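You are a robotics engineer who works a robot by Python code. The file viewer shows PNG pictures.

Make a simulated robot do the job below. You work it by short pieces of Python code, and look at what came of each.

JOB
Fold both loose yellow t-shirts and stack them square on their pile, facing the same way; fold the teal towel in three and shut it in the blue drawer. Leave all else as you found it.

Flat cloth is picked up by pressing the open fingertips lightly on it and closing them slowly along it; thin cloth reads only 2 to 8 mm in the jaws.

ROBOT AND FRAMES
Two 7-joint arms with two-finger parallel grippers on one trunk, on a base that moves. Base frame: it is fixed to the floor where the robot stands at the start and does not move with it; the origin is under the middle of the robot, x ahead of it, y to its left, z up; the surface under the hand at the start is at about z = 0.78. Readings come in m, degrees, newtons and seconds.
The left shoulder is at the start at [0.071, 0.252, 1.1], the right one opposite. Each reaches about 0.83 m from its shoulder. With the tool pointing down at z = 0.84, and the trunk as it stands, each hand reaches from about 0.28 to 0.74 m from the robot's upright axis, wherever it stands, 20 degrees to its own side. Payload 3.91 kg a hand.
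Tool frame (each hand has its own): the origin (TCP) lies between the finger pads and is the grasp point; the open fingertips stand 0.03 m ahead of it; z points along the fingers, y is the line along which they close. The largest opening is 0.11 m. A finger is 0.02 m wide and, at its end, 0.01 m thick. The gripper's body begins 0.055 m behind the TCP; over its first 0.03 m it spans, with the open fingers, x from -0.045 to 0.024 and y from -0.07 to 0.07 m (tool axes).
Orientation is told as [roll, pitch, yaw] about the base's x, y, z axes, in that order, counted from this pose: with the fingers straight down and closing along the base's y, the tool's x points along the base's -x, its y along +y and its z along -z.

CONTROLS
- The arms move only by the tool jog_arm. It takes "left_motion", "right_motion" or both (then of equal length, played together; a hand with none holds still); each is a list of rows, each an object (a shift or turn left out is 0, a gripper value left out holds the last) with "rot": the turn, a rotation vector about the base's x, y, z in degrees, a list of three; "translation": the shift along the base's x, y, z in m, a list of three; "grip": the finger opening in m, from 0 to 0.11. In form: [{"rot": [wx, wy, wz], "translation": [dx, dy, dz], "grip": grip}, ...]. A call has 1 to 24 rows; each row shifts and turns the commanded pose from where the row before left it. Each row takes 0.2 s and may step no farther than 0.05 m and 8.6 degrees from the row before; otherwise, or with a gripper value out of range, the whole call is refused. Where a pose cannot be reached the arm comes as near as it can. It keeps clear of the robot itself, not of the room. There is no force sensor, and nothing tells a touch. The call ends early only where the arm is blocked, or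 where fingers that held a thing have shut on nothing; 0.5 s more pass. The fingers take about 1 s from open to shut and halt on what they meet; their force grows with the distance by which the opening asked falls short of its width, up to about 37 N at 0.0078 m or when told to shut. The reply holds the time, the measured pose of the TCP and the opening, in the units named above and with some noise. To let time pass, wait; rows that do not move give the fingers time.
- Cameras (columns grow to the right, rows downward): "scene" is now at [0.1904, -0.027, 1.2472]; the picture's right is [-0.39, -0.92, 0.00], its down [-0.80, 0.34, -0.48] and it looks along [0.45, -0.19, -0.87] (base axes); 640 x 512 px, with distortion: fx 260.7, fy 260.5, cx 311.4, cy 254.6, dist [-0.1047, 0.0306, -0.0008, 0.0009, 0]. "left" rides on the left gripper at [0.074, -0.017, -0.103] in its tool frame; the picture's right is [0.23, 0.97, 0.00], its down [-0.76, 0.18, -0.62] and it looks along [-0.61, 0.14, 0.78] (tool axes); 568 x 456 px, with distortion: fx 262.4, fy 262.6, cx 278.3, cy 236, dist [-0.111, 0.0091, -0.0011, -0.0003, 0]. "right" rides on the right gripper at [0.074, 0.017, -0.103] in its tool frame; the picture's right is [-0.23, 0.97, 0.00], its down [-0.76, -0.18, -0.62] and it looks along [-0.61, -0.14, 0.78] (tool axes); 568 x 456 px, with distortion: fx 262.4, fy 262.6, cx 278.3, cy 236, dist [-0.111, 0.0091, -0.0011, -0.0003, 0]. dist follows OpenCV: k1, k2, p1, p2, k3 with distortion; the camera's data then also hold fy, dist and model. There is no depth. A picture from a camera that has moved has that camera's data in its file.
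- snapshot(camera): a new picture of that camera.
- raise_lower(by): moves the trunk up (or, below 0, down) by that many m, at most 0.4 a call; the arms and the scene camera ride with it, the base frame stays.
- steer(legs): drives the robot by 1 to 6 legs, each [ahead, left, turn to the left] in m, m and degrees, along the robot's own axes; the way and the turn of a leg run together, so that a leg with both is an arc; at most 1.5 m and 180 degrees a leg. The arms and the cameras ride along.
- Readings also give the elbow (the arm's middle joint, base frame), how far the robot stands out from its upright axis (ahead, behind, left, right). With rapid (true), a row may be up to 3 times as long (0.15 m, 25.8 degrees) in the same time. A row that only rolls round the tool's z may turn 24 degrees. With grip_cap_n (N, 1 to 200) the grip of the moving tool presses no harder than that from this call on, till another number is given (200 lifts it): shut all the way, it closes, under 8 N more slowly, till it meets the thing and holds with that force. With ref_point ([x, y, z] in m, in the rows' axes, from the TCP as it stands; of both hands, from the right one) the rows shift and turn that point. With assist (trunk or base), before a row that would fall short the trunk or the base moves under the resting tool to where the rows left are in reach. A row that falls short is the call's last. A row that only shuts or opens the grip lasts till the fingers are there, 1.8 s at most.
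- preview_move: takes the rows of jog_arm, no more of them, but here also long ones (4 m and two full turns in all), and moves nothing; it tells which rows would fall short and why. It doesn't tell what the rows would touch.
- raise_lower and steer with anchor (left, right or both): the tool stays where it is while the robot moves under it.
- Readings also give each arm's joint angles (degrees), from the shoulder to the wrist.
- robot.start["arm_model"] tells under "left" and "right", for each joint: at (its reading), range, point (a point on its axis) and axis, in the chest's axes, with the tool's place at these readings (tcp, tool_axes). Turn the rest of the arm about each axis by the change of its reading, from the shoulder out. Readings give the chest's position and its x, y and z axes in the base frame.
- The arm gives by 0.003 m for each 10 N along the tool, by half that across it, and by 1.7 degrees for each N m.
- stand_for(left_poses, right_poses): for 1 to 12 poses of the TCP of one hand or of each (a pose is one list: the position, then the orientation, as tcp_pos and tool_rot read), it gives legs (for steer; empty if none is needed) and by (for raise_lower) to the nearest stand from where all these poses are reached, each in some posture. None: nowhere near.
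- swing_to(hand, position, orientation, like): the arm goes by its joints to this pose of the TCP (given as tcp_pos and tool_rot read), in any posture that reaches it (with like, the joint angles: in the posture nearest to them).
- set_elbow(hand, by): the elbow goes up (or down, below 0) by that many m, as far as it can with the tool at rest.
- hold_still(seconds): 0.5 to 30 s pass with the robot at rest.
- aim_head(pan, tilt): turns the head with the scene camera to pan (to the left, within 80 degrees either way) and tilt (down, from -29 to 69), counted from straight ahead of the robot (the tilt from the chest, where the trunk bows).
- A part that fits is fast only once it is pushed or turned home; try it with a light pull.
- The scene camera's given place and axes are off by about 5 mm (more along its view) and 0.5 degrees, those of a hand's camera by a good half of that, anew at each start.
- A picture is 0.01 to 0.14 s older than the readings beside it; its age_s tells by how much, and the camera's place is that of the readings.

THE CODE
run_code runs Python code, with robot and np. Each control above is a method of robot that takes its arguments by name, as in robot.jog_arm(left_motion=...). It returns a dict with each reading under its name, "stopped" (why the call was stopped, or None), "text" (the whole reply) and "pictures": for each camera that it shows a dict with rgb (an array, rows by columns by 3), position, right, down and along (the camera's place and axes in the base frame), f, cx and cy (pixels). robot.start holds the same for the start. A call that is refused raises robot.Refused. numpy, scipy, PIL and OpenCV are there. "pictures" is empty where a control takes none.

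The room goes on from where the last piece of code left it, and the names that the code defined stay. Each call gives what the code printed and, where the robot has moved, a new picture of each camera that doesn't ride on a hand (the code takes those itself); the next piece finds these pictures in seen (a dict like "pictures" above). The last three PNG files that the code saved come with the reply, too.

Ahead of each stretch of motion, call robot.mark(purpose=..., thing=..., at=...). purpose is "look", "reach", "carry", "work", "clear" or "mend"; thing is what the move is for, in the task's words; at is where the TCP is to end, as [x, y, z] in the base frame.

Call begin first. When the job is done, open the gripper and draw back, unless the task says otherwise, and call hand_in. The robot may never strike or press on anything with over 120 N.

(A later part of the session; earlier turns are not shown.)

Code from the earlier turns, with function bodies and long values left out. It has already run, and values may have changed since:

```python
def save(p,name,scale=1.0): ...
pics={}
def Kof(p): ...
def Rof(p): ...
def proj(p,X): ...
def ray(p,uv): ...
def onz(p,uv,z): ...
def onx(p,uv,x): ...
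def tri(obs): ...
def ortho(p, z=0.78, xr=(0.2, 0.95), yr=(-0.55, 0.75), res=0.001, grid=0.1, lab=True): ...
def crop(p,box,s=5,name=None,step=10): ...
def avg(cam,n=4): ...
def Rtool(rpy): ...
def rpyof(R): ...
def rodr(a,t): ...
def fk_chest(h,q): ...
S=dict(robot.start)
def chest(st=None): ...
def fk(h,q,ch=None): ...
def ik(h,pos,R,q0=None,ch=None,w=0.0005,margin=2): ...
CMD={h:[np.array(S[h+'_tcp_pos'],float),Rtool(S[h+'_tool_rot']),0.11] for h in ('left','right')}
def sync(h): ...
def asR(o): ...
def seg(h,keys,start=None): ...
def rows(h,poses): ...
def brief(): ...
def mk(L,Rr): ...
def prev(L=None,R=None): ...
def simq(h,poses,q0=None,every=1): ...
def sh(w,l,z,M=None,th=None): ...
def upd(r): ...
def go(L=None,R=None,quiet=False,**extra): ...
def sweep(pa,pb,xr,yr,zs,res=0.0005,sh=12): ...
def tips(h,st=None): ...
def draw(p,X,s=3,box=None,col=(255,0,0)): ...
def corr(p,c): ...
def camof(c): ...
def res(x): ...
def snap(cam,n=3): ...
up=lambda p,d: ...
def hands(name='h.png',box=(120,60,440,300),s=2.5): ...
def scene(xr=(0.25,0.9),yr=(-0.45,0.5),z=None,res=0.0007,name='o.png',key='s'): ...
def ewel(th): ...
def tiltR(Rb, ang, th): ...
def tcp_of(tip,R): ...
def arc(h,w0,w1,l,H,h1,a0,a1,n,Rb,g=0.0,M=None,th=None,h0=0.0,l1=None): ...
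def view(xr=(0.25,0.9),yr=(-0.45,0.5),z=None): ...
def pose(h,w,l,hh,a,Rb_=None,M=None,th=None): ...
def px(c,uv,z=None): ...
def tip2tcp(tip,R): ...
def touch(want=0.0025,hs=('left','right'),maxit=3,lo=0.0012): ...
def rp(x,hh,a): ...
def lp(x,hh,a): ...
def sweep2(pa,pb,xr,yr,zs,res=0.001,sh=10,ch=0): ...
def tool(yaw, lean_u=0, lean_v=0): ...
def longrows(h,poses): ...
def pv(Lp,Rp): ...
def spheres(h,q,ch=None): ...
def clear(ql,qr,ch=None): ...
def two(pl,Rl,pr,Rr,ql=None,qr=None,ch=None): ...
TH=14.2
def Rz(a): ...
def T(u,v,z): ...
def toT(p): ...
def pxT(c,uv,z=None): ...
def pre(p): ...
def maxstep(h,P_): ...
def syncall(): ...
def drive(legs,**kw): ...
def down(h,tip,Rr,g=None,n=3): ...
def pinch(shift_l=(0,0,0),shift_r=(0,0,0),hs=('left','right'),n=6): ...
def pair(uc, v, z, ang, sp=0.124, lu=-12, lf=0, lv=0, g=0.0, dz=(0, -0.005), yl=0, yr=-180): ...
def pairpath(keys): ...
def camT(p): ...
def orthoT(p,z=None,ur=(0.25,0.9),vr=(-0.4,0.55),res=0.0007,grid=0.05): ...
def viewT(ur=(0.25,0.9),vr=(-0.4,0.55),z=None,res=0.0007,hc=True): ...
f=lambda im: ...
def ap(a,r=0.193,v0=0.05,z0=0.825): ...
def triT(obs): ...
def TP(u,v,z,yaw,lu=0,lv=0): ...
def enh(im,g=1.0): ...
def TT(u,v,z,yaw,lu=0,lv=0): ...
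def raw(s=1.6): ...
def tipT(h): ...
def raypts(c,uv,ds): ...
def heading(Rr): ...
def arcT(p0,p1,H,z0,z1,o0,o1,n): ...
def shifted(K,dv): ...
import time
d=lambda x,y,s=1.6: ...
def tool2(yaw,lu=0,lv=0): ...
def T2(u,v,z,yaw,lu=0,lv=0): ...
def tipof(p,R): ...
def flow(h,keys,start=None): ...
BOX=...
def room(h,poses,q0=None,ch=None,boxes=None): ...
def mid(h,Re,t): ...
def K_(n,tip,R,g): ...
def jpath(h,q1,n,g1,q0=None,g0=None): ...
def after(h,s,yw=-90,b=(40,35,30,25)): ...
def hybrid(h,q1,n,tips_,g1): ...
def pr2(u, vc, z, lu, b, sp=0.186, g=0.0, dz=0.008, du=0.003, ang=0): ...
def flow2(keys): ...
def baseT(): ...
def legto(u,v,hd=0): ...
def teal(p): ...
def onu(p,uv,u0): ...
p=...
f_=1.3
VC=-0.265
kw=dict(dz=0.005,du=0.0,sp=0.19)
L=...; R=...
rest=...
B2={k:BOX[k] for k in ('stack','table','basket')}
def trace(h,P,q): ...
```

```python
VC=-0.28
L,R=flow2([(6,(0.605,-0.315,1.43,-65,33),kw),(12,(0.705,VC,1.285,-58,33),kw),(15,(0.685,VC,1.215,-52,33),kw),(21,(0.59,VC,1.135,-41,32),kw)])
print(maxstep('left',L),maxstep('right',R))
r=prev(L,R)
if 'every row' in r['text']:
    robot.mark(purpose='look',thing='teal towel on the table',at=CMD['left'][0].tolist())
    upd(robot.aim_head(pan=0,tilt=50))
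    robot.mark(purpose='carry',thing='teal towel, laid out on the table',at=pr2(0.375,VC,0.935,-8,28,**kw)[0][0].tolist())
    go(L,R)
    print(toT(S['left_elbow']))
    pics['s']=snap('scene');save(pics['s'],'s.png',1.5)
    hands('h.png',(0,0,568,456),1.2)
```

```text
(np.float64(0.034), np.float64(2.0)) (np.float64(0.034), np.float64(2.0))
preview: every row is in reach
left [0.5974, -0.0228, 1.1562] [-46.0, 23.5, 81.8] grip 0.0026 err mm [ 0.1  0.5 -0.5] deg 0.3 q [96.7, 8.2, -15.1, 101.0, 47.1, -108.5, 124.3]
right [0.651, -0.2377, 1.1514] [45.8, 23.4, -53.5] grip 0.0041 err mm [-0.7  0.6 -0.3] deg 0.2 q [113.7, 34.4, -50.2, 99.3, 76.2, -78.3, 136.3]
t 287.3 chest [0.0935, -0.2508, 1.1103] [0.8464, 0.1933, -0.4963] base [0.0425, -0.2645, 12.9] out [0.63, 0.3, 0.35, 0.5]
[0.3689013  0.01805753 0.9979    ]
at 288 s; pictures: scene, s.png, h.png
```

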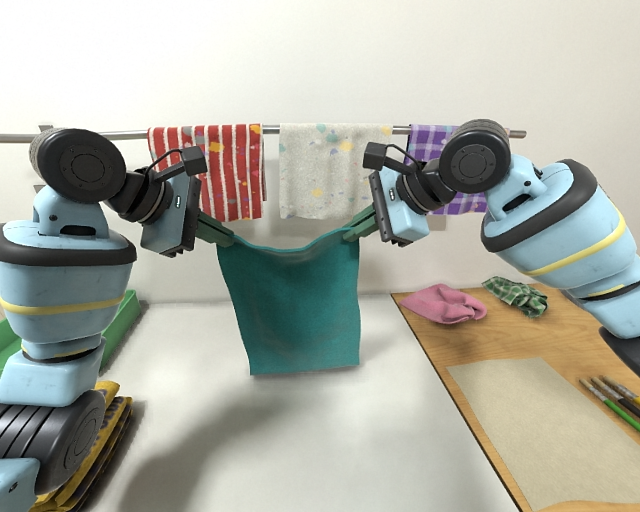

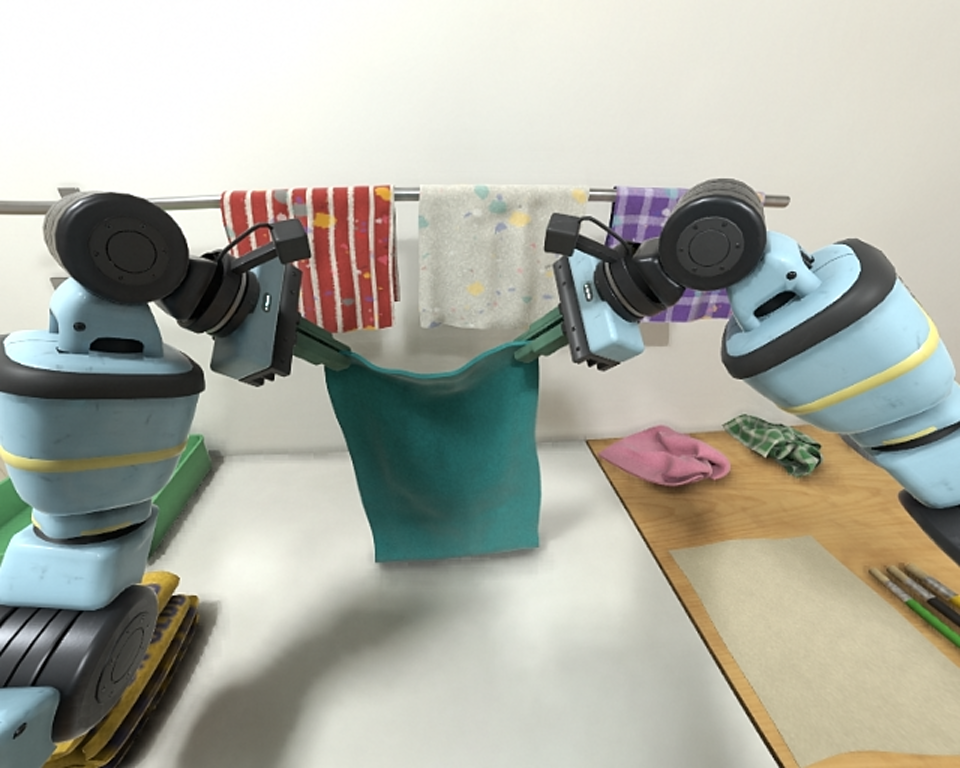

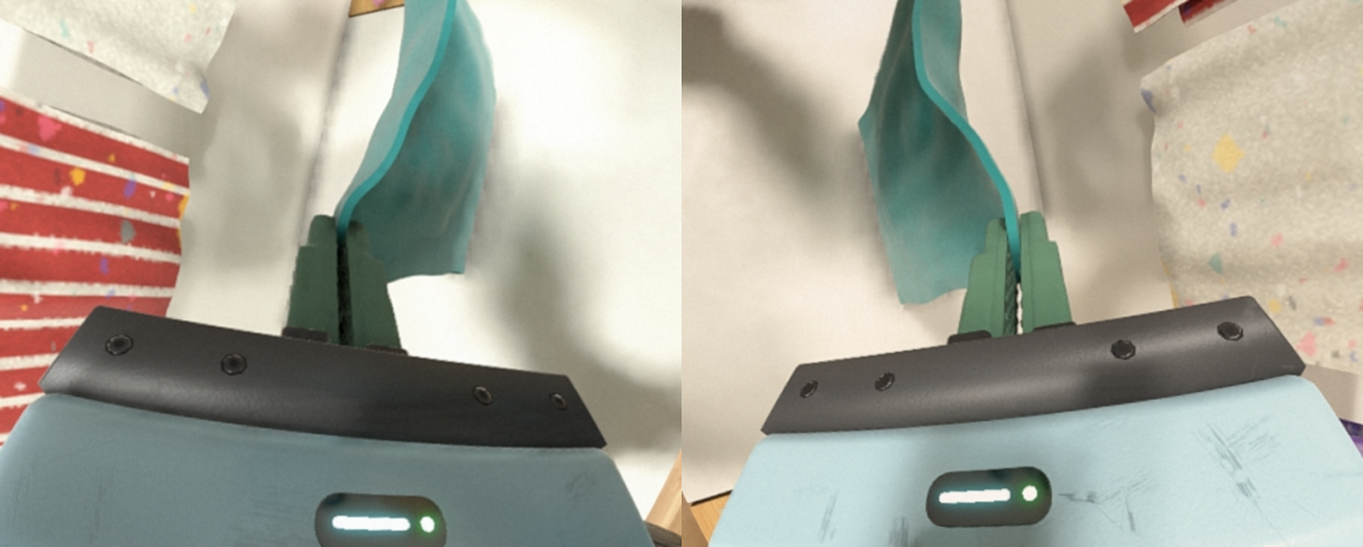

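```python
print(S['head pan, tilt'],pics['s']['along'])
robot.mark(purpose='carry',thing='teal towel (elbow clear of the stack)',at=CMD['left'][0].tolist())
r=robot.set_elbow(hand='left',by=0.17);upd(r);print(r['stopped']);brief();print(toT(S['left_elbow']),S['head pan, tilt'])
f_=1.2
print(triT([('r',((860-682)/f_,120/f_)),('s',(250,375))]))
pics['s']=snap('scene');save(pics['s'],'s.png',1.5)
```

```text
[-4.3, 26.3] [ 0.88631351  0.1294508  -0.44469106]
None
left [0.5974, -0.0228, 1.1557] [-45.6, 23.5, 81.9] grip 0.0026 err mm [ 0.1  0.5 -1. ] deg 0.1 q [131.2, 41.3, -75.0, 100.9, 85.8, -63.3, 143.3]
right [0.6512, -0.2375, 1.1512] [45.8, 23.4, -53.5] grip 0.0041 err mm [-0.5  0.8 -0.5] deg 0.2 q [112.8, 34.2, -49.6, 99.3, 75.7, -78.5, 136.1]
t 290.2 chest [0.0932, -0.2508, 1.1126] [0.8478, 0.1937, -0.4937] base [0.0425, -0.2645, 12.9] out [0.63, 0.3, 0.52, 0.5]
[0.31813292 0.17737941 1.165     ] [-4.3, 26.3]
(array([ 0.593, -0.173,  0.804]), [array([-1.6,  4.8]), array([-2.9, -2. ])])
at 290 s; pictures: scene, s.png
```

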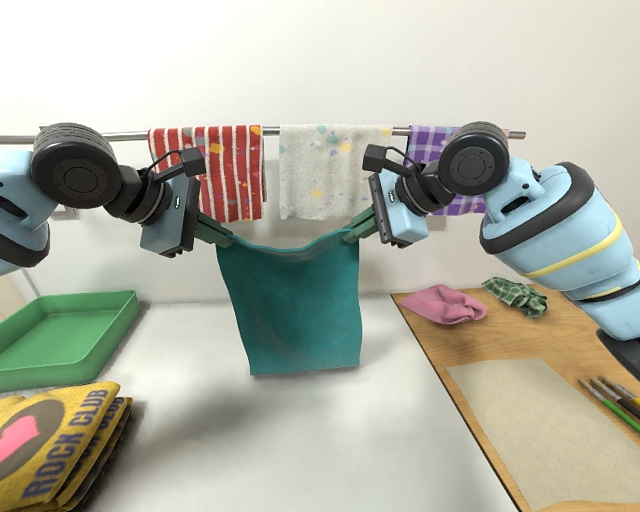

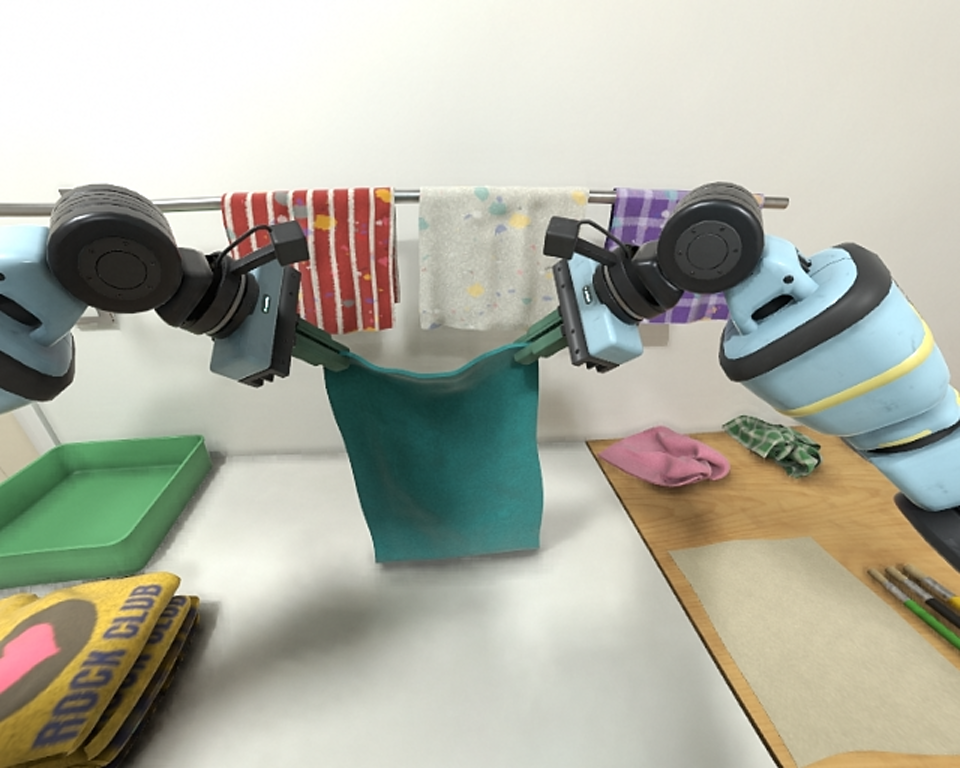

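```python
robot.mark(purpose='look',thing='teal towel on the table',at=CMD['left'][0].tolist())
r=robot.aim_head(pan=0,tilt=52);upd(r);print(r['stopped'],S['head pan, tilt'])
kw=dict(dz=0.005,du=0.0,sp=0.194)
L,R=flow2([(7,(0.48,VC,1.03,-24,31),kw),(14,(0.385,VC,0.94,-12,29),kw)])
rest=[pr2(0.43,VC,0.90,3,28,**kw),pr2(0.50,VC,0.80,18,28,**kw),pr2(0.56,VC,0.82,8,28,**kw)]
print(maxstep('left',L),maxstep('right',R))
trace('left',L[3::5]+[a for a,b in rest],S['left_joint angles'])
r=prev(L+[a for a,b in rest],R+[b for a,b in rest])
if 'every row' in r['text']:
    robot.mark(purpose='carry',thing='teal towel, laid out on the table',at=L[-1][0].tolist())
    go(L,R)
    print(toT(S['left_elbow']))
    pics['s']=snap('scene');save(orthoT(pics['s'],0.787,(0.28,0.8),(-0.55,0.0),0.0006),'o.png')
    hands('h.png',(0,0,568,456),1.2)
```

```text
None [0.0, 52.1]
(np.float64(0.022), np.float64(2.4)) (np.float64(0.022), np.float64(2.4))
[ 0.53 -0.18  1.08] [128.  46. -77. 113.  88. -65. 153.] 0.0 elb [0.3  0.2  1.15] {'stack': 0.209, 'table': 0.298, 'basket': 0.339}
[ 0.45 -0.18  1.01] [124.  50. -80. 125.  89. -65. 164.] 0.0 elb [0.29 0.22 1.13] {'stack': 0.191, 'table': 0.284, 'basket': 0.331}
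[ 0.38 -0.18  0.94] [ 92.  45. -53. 135.  80. -85. 170.] 0.0 elb [0.29 0.2  1.  ] {'stack': 0.073, 'table': 0.161, 'basket': 0.262}
[ 0.43 -0.18  0.9 ] [ 90.  40. -55. 115.  88. -88. 160.] 0.0 elb [0.3  0.17 0.98] {'stack': 0.052, 'table': 0.144, 'basket': 0.234}
[ 0.5  -0.18  0.8 ] [ 88.  28. -58.  81.  92. -90. 141.] 0.0 elb [0.32 0.11 0.95] {'stack': 0.017, 'table': 0.114, 'basket': 0.187}
[ 0.56 -0.18  0.82] [ 92.  26. -58.  74.  87. -87. 134.] 0.0 elb [0.34 0.1  0.97] {'stack': 0.032, 'table': 0.135, 'basket': 0.191}
preview: every row is in reach
left [0.4094, -0.0702, 0.9679] [-14.1, 28.3, 97.3] grip 0.0026 err mm [ 0.1  0.  -0.3] deg 0.4 q [113.6, 51.8, -76.8, 135.3, 84.6, -68.4, 172.3]
right [0.4644, -0.2859, 0.9632] [13.9, 28.2, -69.1] grip 0.0041 err mm [0.4 0.6 0. ] deg 0.2 q [93.6, 48.3, -55.0, 133.8, 82.5, -81.5, 164.5]
t 295.0 chest [0.0935, -0.2511, 1.1103] [0.8465, 0.1934, -0.496] base [0.0425, -0.2645, 12.9] out [0.46, 0.3, 0.56, 0.56]
[0.28564462 0.22386952 1.0831    ]
at 296 s; pictures: scene, o.png, h.png
```

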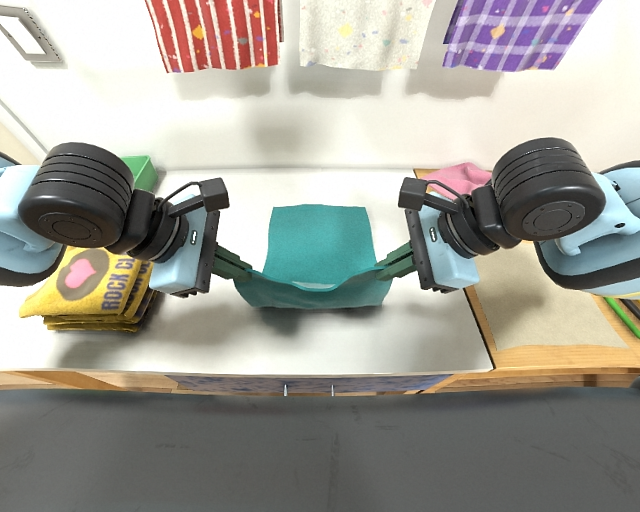

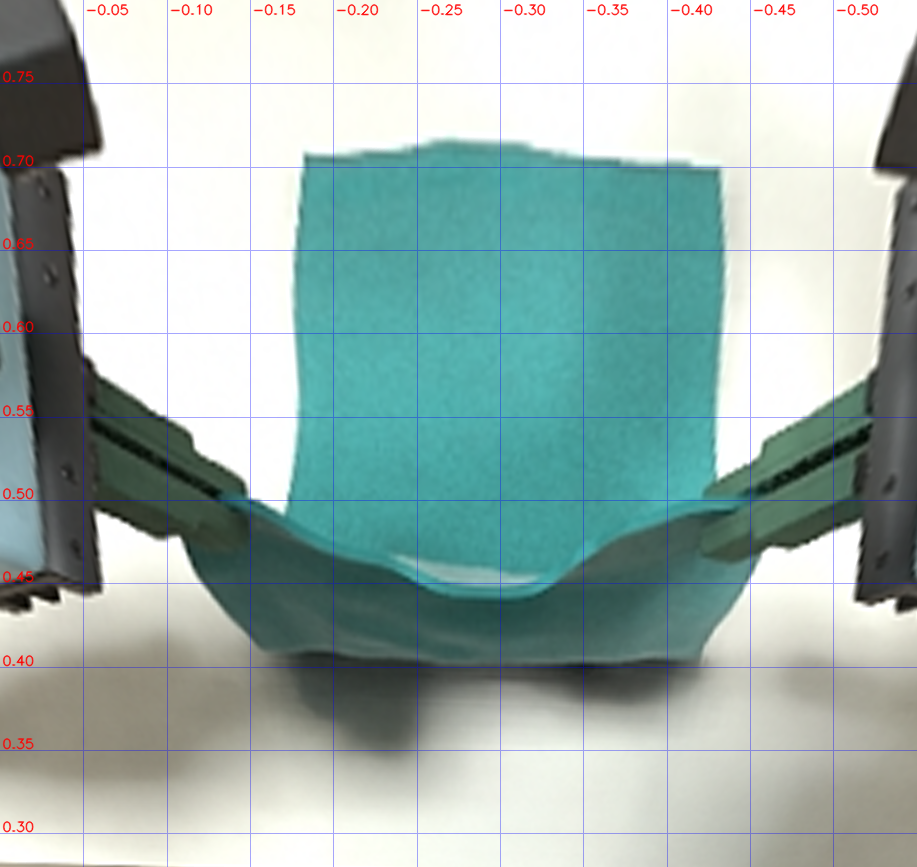

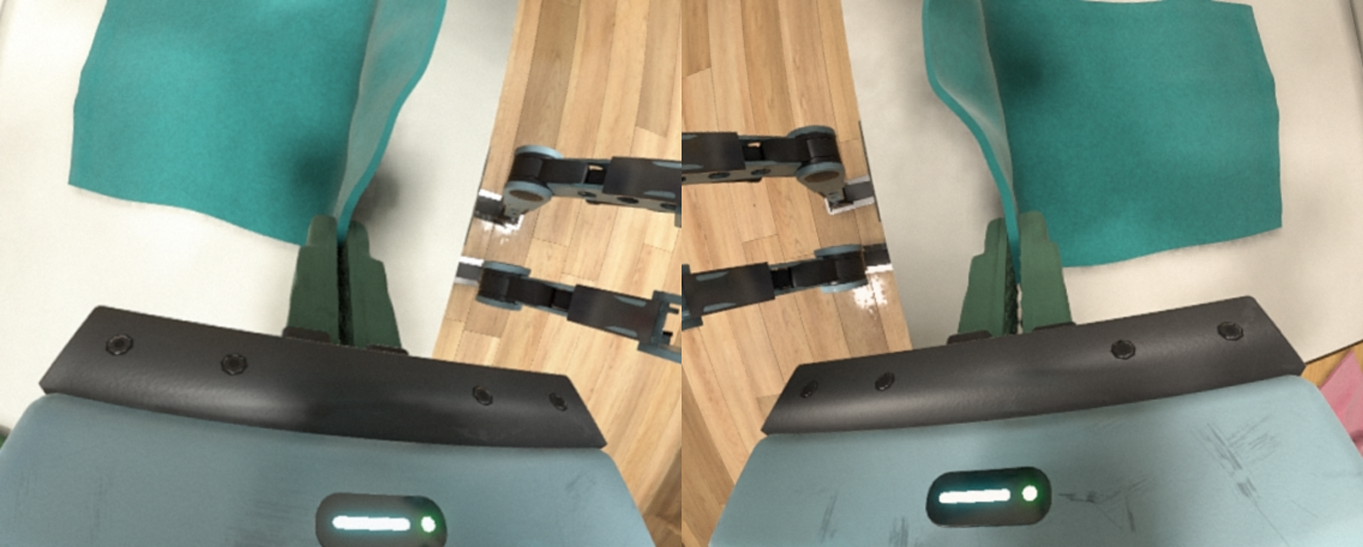

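```python
for uv,z in (((250,272),0.94),((380,275),0.937)): print(pxT('s',uv,z))
for h in ('left','right'): print(h,proj(pics['s'],tipof(*CMD[h][:2])).round(1))
crop(pics['s'],(200,230,440,330),4,'c.png')
k3=dict(dz=0.005,du=0.007,sp=0.203)
L,R=flow2([(3,(0.412,-0.286,0.917,-4,30),dict(dz=0.005,du=0.003,sp=0.198)),(6,(0.456,-0.293,0.886,8,31),k3),(9,(0.489,-0.298,0.845,19,32),k3),(12,(0.501,-0.299,0.812,27,32),k3)])
print(maxstep('left',L),maxstep('right',R))
trace('left',L[1::2],S['left_joint angles']);trace('right',R[1::2],S['right_joint angles'])
r=prev(L,R)
```

```text
[ 0.3897 -0.1857  0.94  ]
[ 0.38   -0.3808  0.937 ]
left [[247.5 273.7]]
right [[377.  272.1]]
(np.float64(0.021), np.float64(4.0)) (np.float64(0.02), np.float64(4.0))
[ 0.4  -0.19  0.93] [112.  50. -77. 128.  90. -68. 167.] 0.0 elb [0.29 0.22 1.07] {'stack': 0.139, 'table': 0.234, 'basket': 0.288}
[ 0.43 -0.19  0.91] [109.  47. -78. 118.  96. -69. 160.] 0.0 elb [0.3  0.2  1.06] {'stack': 0.125, 'table': 0.222, 'basket': 0.265}
[ 0.46 -0.19  0.89] [107.  42. -77. 105. 103. -72. 153.] 0.0 elb [0.32 0.18 1.05] {'stack': 0.107, 'table': 0.207, 'basket': 0.237}
[ 0.48 -0.2   0.86] [104.  37. -78.  92. 108. -75. 146.] 0.0 elb [0.33 0.15 1.03] {'stack': 0.088, 'table': 0.19, 'basket': 0.213}
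[ 0.5  -0.2   0.84] [102.  32. -78.  81. 112. -79. 141.] 0.0 elb [0.34 0.13 1.02] {'stack': 0.071, 'table': 0.165, 'basket': 0.198}
[ 0.5  -0.2   0.81] [101.  28. -78.  72. 114. -83. 138.] 0.0 elb [0.35 0.11 1.01] {'stack': 0.054, 'table': 0.141, 'basket': 0.189}
[ 0.4  -0.38  0.92] [ 92.  48. -55. 127.  87. -81. 160.] 0.0 elb [ 0.26 -0.75  1.  ] {'stack': 0.54, 'table': 0.212, 'basket': 0.724}
[ 0.42 -0.39  0.91] [ 91.  46. -56. 118.  91. -83. 154.] 0.0 elb [ 0.26 -0.74  1.  ] {'stack': 0.54, 'table': 0.2, 'basket': 0.714}
[ 0.45 -0.39  0.88] [ 91.  42. -57. 105.  96. -86. 148.] 0.0 elb [ 0.28 -0.73  0.99] {'stack': 0.539, 'table': 0.183, 'basket': 0.704}
[ 0.48 -0.4   0.86] [ 91.  37. -58.  91.  99. -89. 142.] 0.0 elb [ 0.29 -0.7   0.98] {'stack': 0.534, 'table': 0.164, 'basket': 0.694}
[ 0.49 -0.4   0.83] [ 91.  33. -59.  80. 101. -92. 138.] 0.0 elb [ 0.3  -0.68  0.97] {'stack': 0.529, 'table': 0.145, 'basket': 0.686}
[ 0.5  -0.4   0.81] [ 91.  29. -60.  71. 103. -95. 135.] 0.0 elb [ 0.31 -0.66  0.97] {'stack': 0.524, 'table': 0.125, 'basket': 0.68}
preview: every row is in reach
at 296 s; pictures: scene, c.png
```

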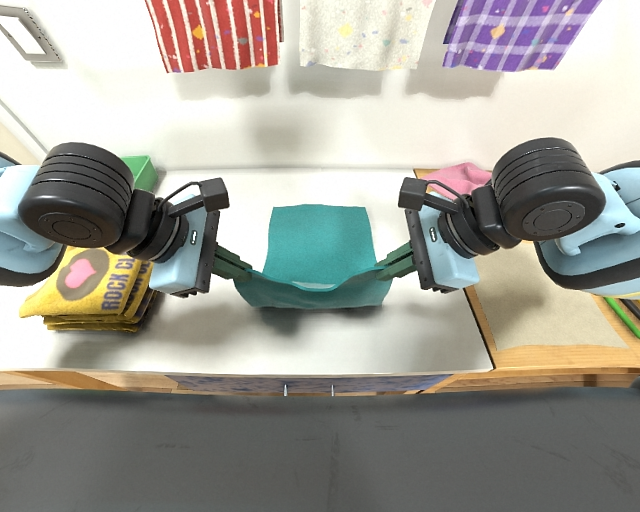

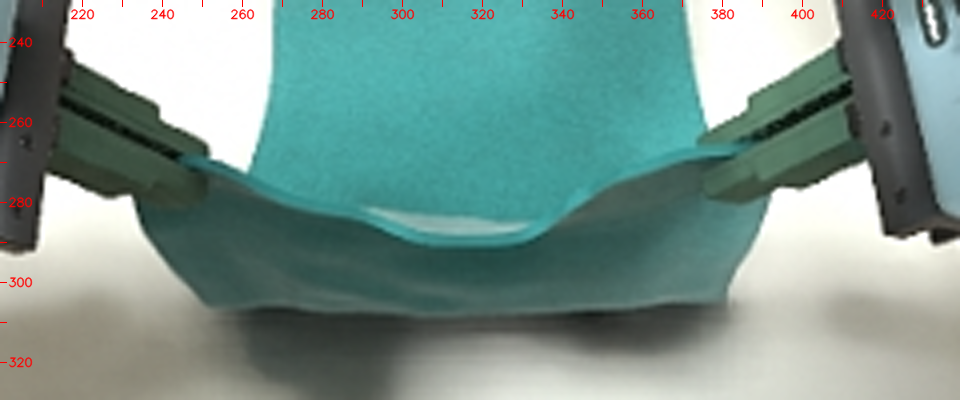

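```python
k3=dict(dz=0.005,du=0.007,sp=0.206)
L,R=flow2([(3,(0.412,-0.286,0.917,-4,30),dict(dz=0.005,du=0.003,sp=0.2)),(6,(0.456,-0.293,0.886,8,31),k3),(9,(0.488,-0.298,0.845,19,32),k3),(12,(0.499,-0.299,0.813,27,32),k3)])
r=prev(L,R)
if 'every row' in r['text']:
    robot.mark(purpose='work',thing='fold the teal towel in three: first third',at=L[-1][0].tolist())
    go(L,R)
    print(toT(S['left_elbow']))
    pics['s']=snap('scene');save(orthoT(pics['s'],0.79,(0.28,0.8),(-0.55,0.0),0.0006),'o.png')
    hands('h.png',(0,0,568,400),1.3)
```

```text
preview: every row is in reach
left [0.5415, -0.0491, 0.8379] [31.1, 28.1, 120.3] grip 0.0026 err mm [-1.  -0.6 -0.3] deg 0.2 q [101.0, 28.9, -79.5, 72.8, 115.0, -81.8, 138.0]
right [0.5933, -0.2796, 0.833] [-30.8, 28.3, -91.6] grip 0.0041 err mm [-0.8  1.1 -0.2] deg 0.2 q [90.4, 29.4, -60.4, 72.1, 102.6, -94.9, 134.9]
t 298.5 chest [0.0931, -0.2509, 1.1111] [0.847, 0.1935, -0.4952] base [0.0425, -0.2645, 12.9] out [0.67, 0.3, 0.46, 0.48]
[0.34644864 0.11358411 1.009     ]
at 298 s; pictures: scene, o.png, h.png
```

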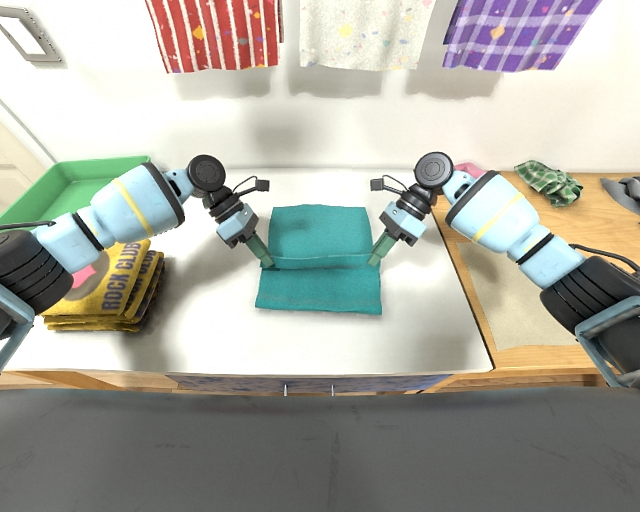

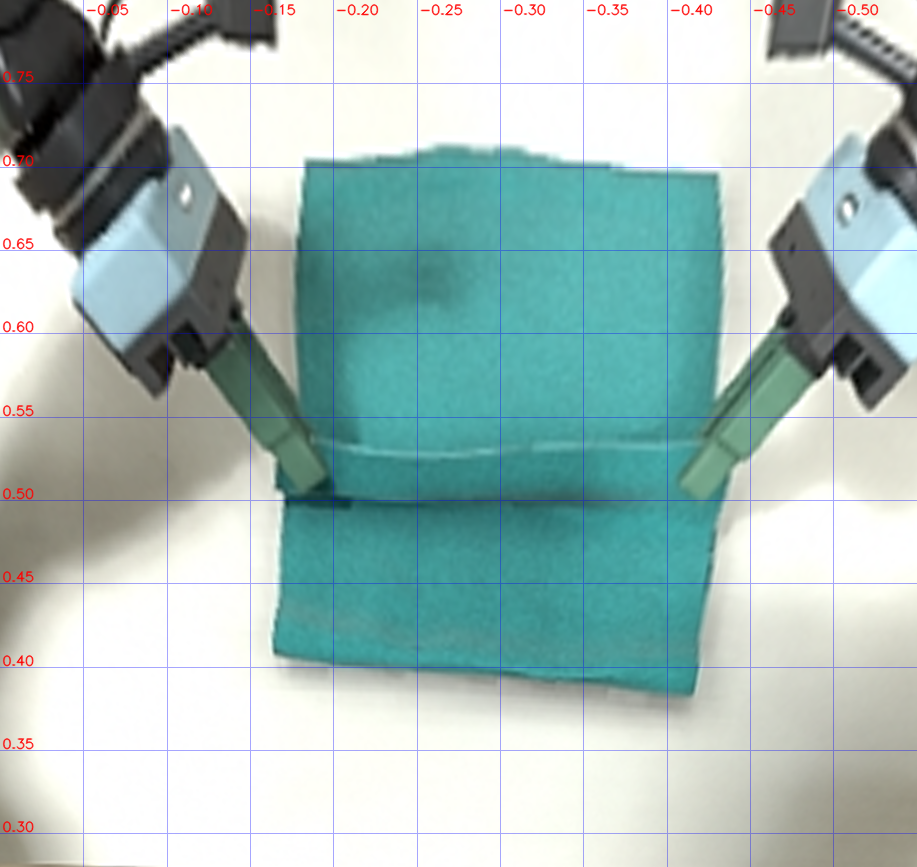

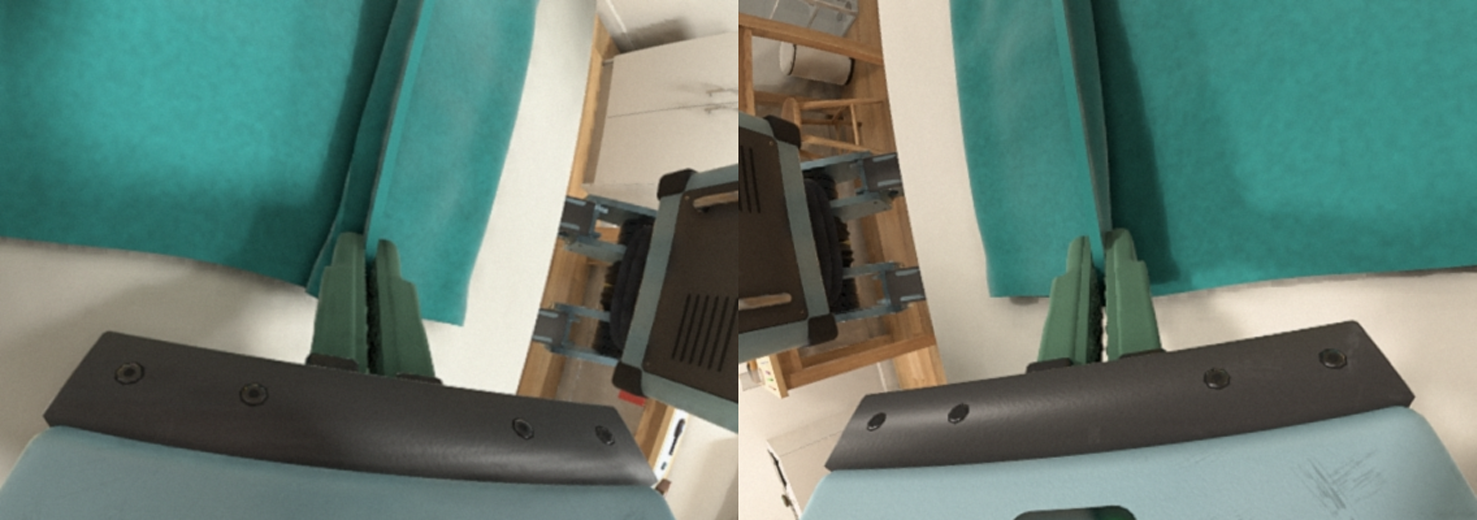

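```python
f_=1.3
crop(pics['s'],(230,190,410,330),5,'c.png')
print('fold L',triT([('s',(256,307.5)),('l',(463/f_,326/f_))]))
print('fold R',triT([('s',(382,315)),('r',((990-738)/f_,296/f_))]))
print('B L',pxT('s',(273,207),0.787),'B R',pxT('s',(366,207),0.787))
print('loop L',[pxT('l',(307/f_,291/f_),z) for z in (0.79,0.80)])
hands('h.png',(180,120,400,280),3.4)
print(tipT('left'),tipT('right'))
```

```text
fold L (array([ 0.402, -0.168,  0.797]), [array([-0.1,  0. ]), array([ 0. , -0.2])])
fold R (array([ 0.383, -0.414,  0.787]), [array([-2., -0.]), array([-0.3,  4.3])])
B L [ 0.7061 -0.1829  0.787 ] B R [ 0.6981 -0.4358  0.787 ]
loop L [array([ 0.5134, -0.1755,  0.79  ]), array([ 0.5182, -0.1764,  0.8   ])]
[ 0.50137716 -0.1963558   0.81523991] [ 0.49512944 -0.40066011  0.81031116]
at 298 s; pictures: c.png, h.png
```

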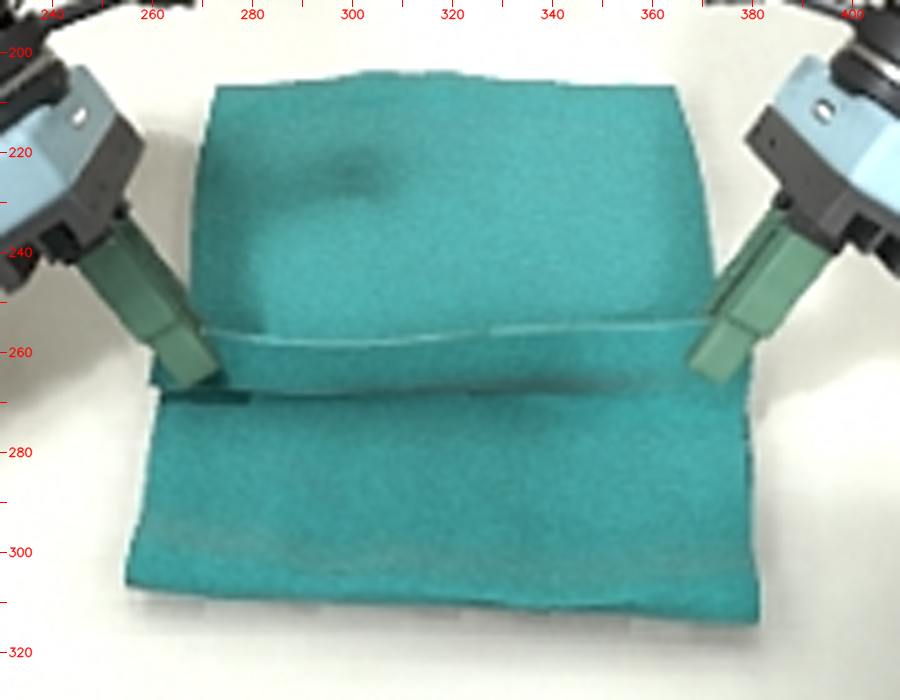

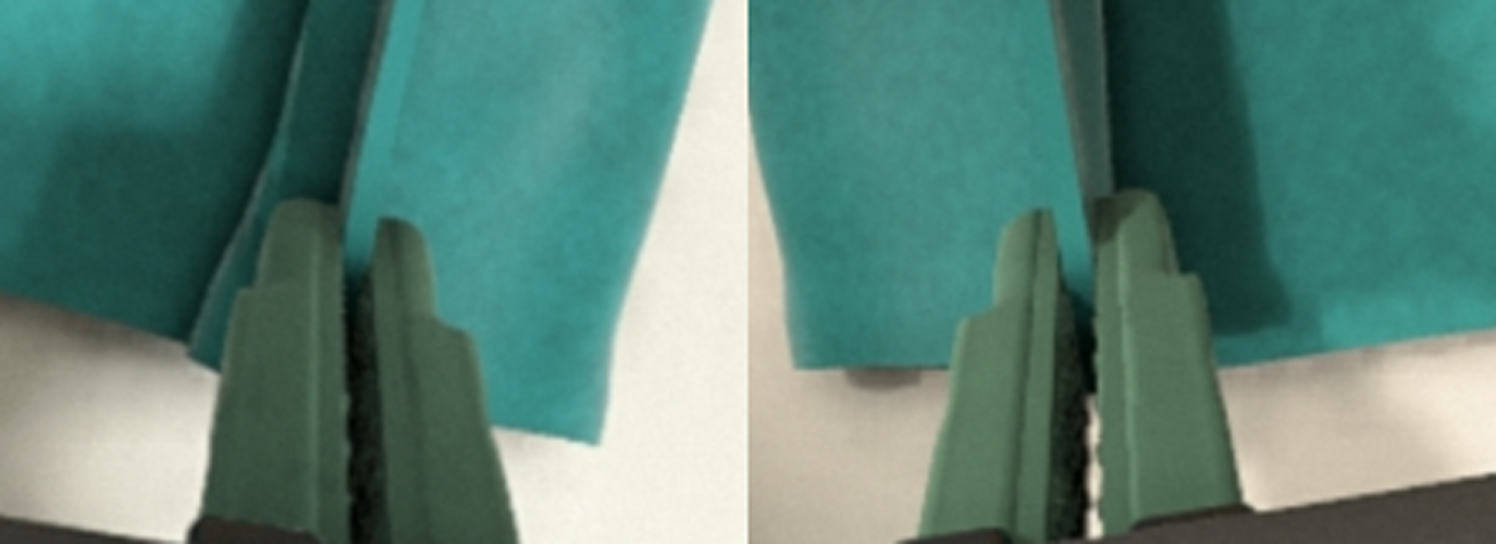

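```python
k4=dict(dz=0.002,du=0.004,sp=0.206)
L,R=flow2([(3,(0.485,-0.298,0.862,15,32),k3),(6,(0.44,-0.294,0.905,-2,32),k3),(11,(0.364,-0.288,0.913,-24,32),k4)])
print(maxstep('left',L),maxstep('right',R))
trace('left',L[2::2],S['left_joint angles'])
fw=[pr2(0.41,-0.292,0.905,-6,32,**k3),pr2(0.46,-0.296,0.882,9,32,**k3),pr2(0.504,-0.299,0.813,27,32,**k3)]
r=prev(L+[a for a,b in fw],R+[b for a,b in fw])
if 'every row' in r['text']:
    robot.mark(purpose='mend',thing='teal towel: set the first fold at a true third',at=L[-1][0].tolist())
    go(L,R)
    print(toT(S['left_elbow']))
    pics['s']=snap('scene');save(orthoT(pics['s'],0.80,(0.28,0.8),(-0.55,0.0),0.0006),'o.png')
    hands('h.png',(0,0,568,400),1.3)
```

```text
(np.float64(0.026), np.float64(5.7)) (np.float64(0.026), np.float64(5.7))
[ 0.49 -0.2   0.86] [105.  36. -78.  91. 108. -75. 145.] 0.0 elb [0.33 0.15 1.03] {'stack': 0.091, 'table': 0.193, 'basket': 0.214}
[ 0.46 -0.19  0.9 ] [107.  43. -77. 108. 100. -70. 153.] 0.0 elb [0.31 0.19 1.05] {'stack': 0.111, 'table': 0.21, 'basket': 0.244}
[ 0.43 -0.19  0.91] [107.  49. -76. 123.  89. -66. 162.] 0.0 elb [0.29 0.21 1.05] {'stack': 0.121, 'table': 0.215, 'basket': 0.267}
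[ 0.4  -0.19  0.91] [106.  53. -76. 135.  76. -64. 169.] 0.0 elb [0.28 0.23 1.05] {'stack': 0.125, 'table': 0.213, 'basket': 0.286}
[ 0.37 -0.18  0.91] [ 94.  52. -65. 142.  67. -71. 170.] 0.013 elb [0.27 0.23 1.01] {'stack': 0.095, 'table': 0.174, 'basket': 0.285}
preview: left hand would fall short: row 11 (row 11: joint 4, 7 at its end (1 is at the shoulder); short by 0.008 m and 2.0 degrees; another posture of the arm reaches the last pose; with assist the robot looks for a place from which the rows are in reach)
right hand would fall short: row 11 (row 11: joint 4 at its end (1 is at the shoulder); short by 0.006 m and 2.0 degrees; another posture of the arm reaches the last pose; with assist the robot looks for a place from which the rows are in reach)
at 298 s; pictures: scene
```

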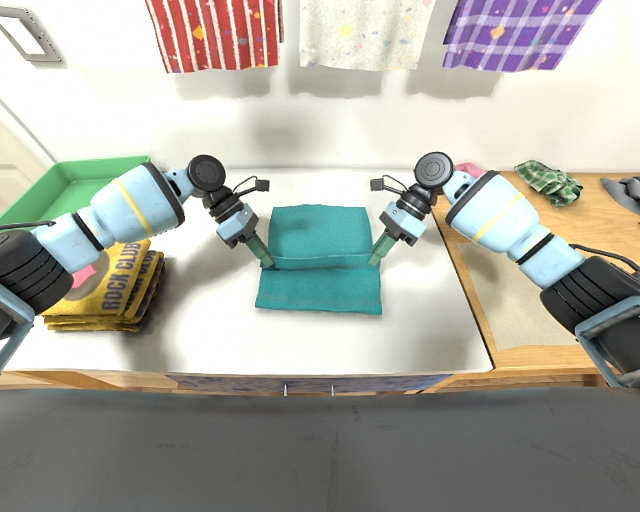

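```python
ok=False
for lu_,b_ in ((-10,32),(-5,32),(-10,36),(0,32),(-5,36)):
    L,R=flow2([(3,(0.485,-0.298,0.862,17,32),k3),(6,(0.44,-0.294,0.905,6,32),k3),(10,(0.364,-0.288,0.913,lu_,b_),k4)])
    r=prev(L+[a for a,b in fw],R+[b for a,b in fw])
    if 'every row' in r['text']: ok=True;break
print(lu_,b_,maxstep('left',L))
trace('left',L[3::2]+[a for a,b in fw],S['left_joint angles'])
if ok:
    robot.mark(purpose='mend',thing='teal towel: set the first fold at a true third',at=L[-1][0].tolist())
    go(L,R)
    print(toT(S['left_elbow']))
    pics['s']=snap('scene');save(orthoT(pics['s'],0.80,(0.28,0.8),(-0.55,0.0),0.0006),'o.png')
    hands('h.png',(0,0,568,400),1.3)
```

```text
preview: every row is in reach
-10 32 (np.float64(0.025), np.float64(4.0))
[ 0.48 -0.19  0.88] [106.  38. -77.  96. 108. -75. 148.] 0.0 elb [0.33 0.16 1.04] {'stack': 0.099, 'table': 0.201, 'basket': 0.224}
[ 0.44 -0.19  0.91] [107.  44. -76. 110. 102. -71. 156.] 0.0 elb [0.31 0.19 1.05] {'stack': 0.115, 'table': 0.213, 'basket': 0.25}
[ 0.41 -0.19  0.91] [107.  49. -76. 124.  93. -67. 163.] 0.0 elb [0.29 0.21 1.06] {'stack': 0.123, 'table': 0.217, 'basket': 0.271}
[ 0.37 -0.18  0.91] [ 89.  49. -57. 138.  78. -77. 170.] 0.0 elb [0.27 0.22 1.  ] {'stack': 0.078, 'table': 0.156, 'basket': 0.274}
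[ 0.41 -0.19  0.91] [ 91.  45. -57. 126.  83. -78. 162.] 0.0 elb [0.29 0.2  0.99] {'stack': 0.067, 'table': 0.152, 'basket': 0.25}
[ 0.46 -0.19  0.88] [ 92.  37. -58. 103.  94. -84. 153.] 0.0 elb [0.31 0.16 0.98] {'stack': 0.047, 'table': 0.143, 'basket': 0.214}
[ 0.51 -0.2   0.82] [ 91.  24. -60.  71. 101. -93. 140.] 0.0 elb [0.34 0.09 0.96] {'stack': 0.022, 'table': 0.124, 'basket': 0.185}
left [0.3917, -0.0751, 0.9385] [-11.6, 31.4, 98.1] grip 0.0026 err mm [-0.3  0.1 -0.6] deg 0.1 q [106.1, 53.7, -75.9, 137.9, 81.1, -65.2, 172.4]
right [0.4471, -0.3058, 0.9364] [12.1, 31.8, -69.6] grip 0.0041 err mm [ 0.6  0.9 -0.7] deg 0.5 q [86.3, 54.8, -53.8, 137.5, 82.7, -75.0, 161.5]
t 301.5 chest [0.0933, -0.2508, 1.1109] [0.8467, 0.1934, -0.4956] base [0.0425, -0.2645, 12.9] out [0.44, 0.3, 0.57, 0.59]
[0.27434078 0.23178427 1.0557    ]
at 302 s; pictures: scene, o.png, h.png
```

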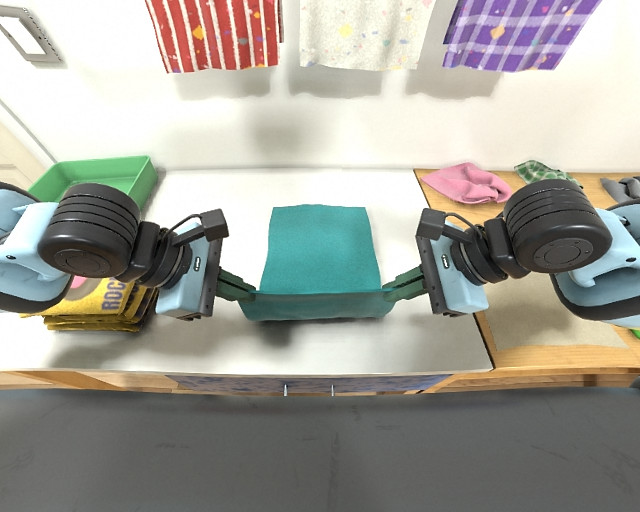

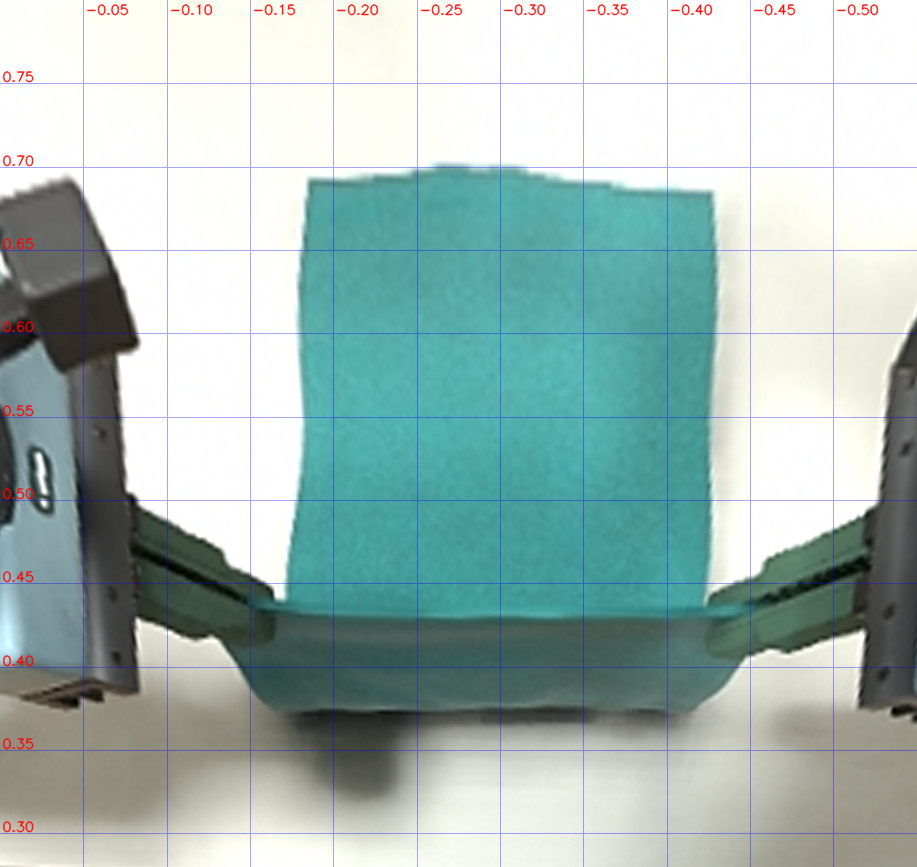

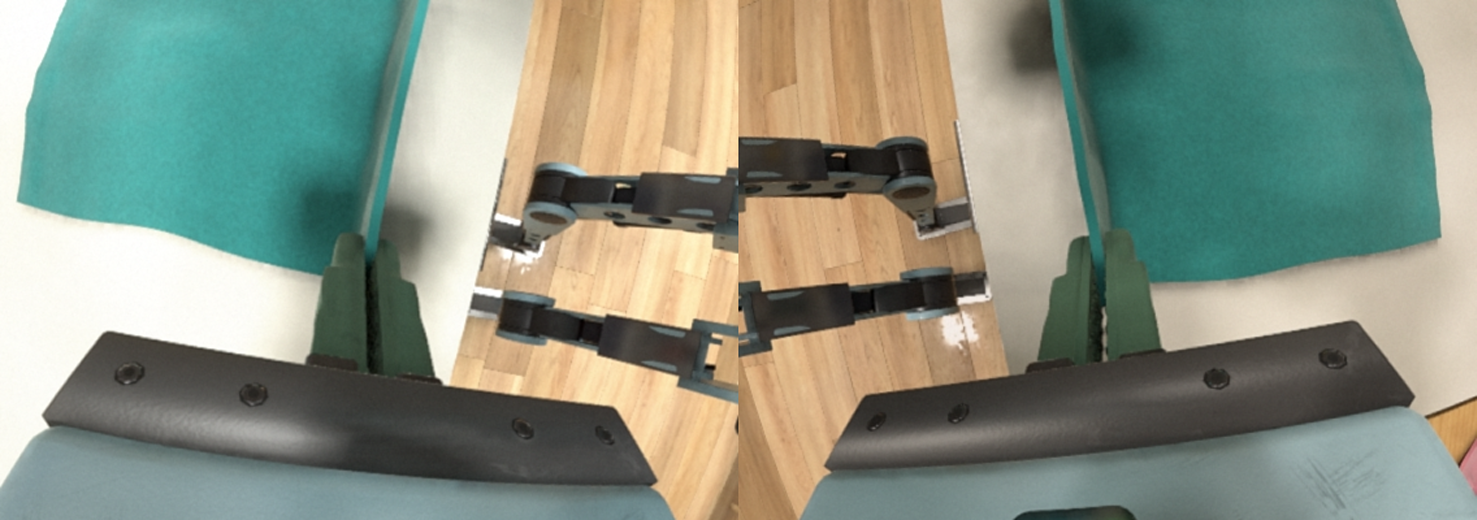

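```python
k3=dict(dz=0.004,du=0.007,sp=0.205)
L,R=flow2([(3,(0.402,-0.292,0.899,0,32),dict(dz=0.002,du=0.005,sp=0.205)),(6,(0.45,-0.297,0.873,11,32),k3),(9,(0.484,-0.301,0.84,21,32),k3),(12,(0.5,-0.302,0.812,28,32),k3)])
print(maxstep('left',L))
trace('left',L[2::3],S['left_joint angles'])
r=prev(L,R)
if 'every row' in r['text']:
    robot.mark(purpose='work',thing='fold the teal towel in three: first third',at=L[-1][0].tolist())
    go(L,R)
    print(toT(S['left_elbow']))
    pics['s']=snap('scene');save(orthoT(pics['s'],0.795,(0.28,0.8),(-0.55,0.0),0.0006),'o.png')
    hands('h.png',(150,90,430,300),2.7)
```

```text
(np.float64(0.021), np.float64(3.7))
[ 0.4  -0.19  0.9 ] [105.  49. -75. 123.  93. -67. 163.] 0.0 elb [0.29 0.21 1.05] {'stack': 0.114, 'table': 0.206, 'basket': 0.263}
[ 0.45 -0.19  0.87] [103.  41. -75. 104. 103. -73. 152.] 0.0 elb [0.32 0.18 1.03] {'stack': 0.09, 'table': 0.19, 'basket': 0.226}
[ 0.49 -0.2   0.84] [101.  33. -75.  85. 109. -80. 144.] 0.0 elb [0.34 0.14 1.01] {'stack': 0.069, 'table': 0.169, 'basket': 0.199}
[ 0.5  -0.2   0.81] [ 99.  27. -76.  71. 113. -85. 138.] 0.0 elb [0.35 0.1  1.  ] {'stack': 0.051, 'table': 0.138, 'basket': 0.188}
preview: every row is in reach
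left [0.5442, -0.0519, 0.8362] [31.9, 28.1, 120.6] grip 0.0026 err mm [-0.5 -0.3 -0.3] deg 0.3 q [99.3, 27.5, -76.3, 71.2, 113.1, -84.0, 138.3]
right [0.5964, -0.2814, 0.8319] [-31.8, 28.0, -92.1] grip 0.0041 err mm [ 0.4  1.4 -0.6] deg 0.3 q [91.3, 29.1, -61.5, 70.3, 103.7, -95.3, 134.3]
t 304.9 chest [0.0932, -0.2508, 1.1108] [0.8468, 0.1934, -0.4955] base [0.0425, -0.2645, 12.9] out [0.68, 0.3, 0.46, 0.47]
[0.34674279 0.10618591 1.        ]
at 305 s; pictures: scene, o.png, h.png
```

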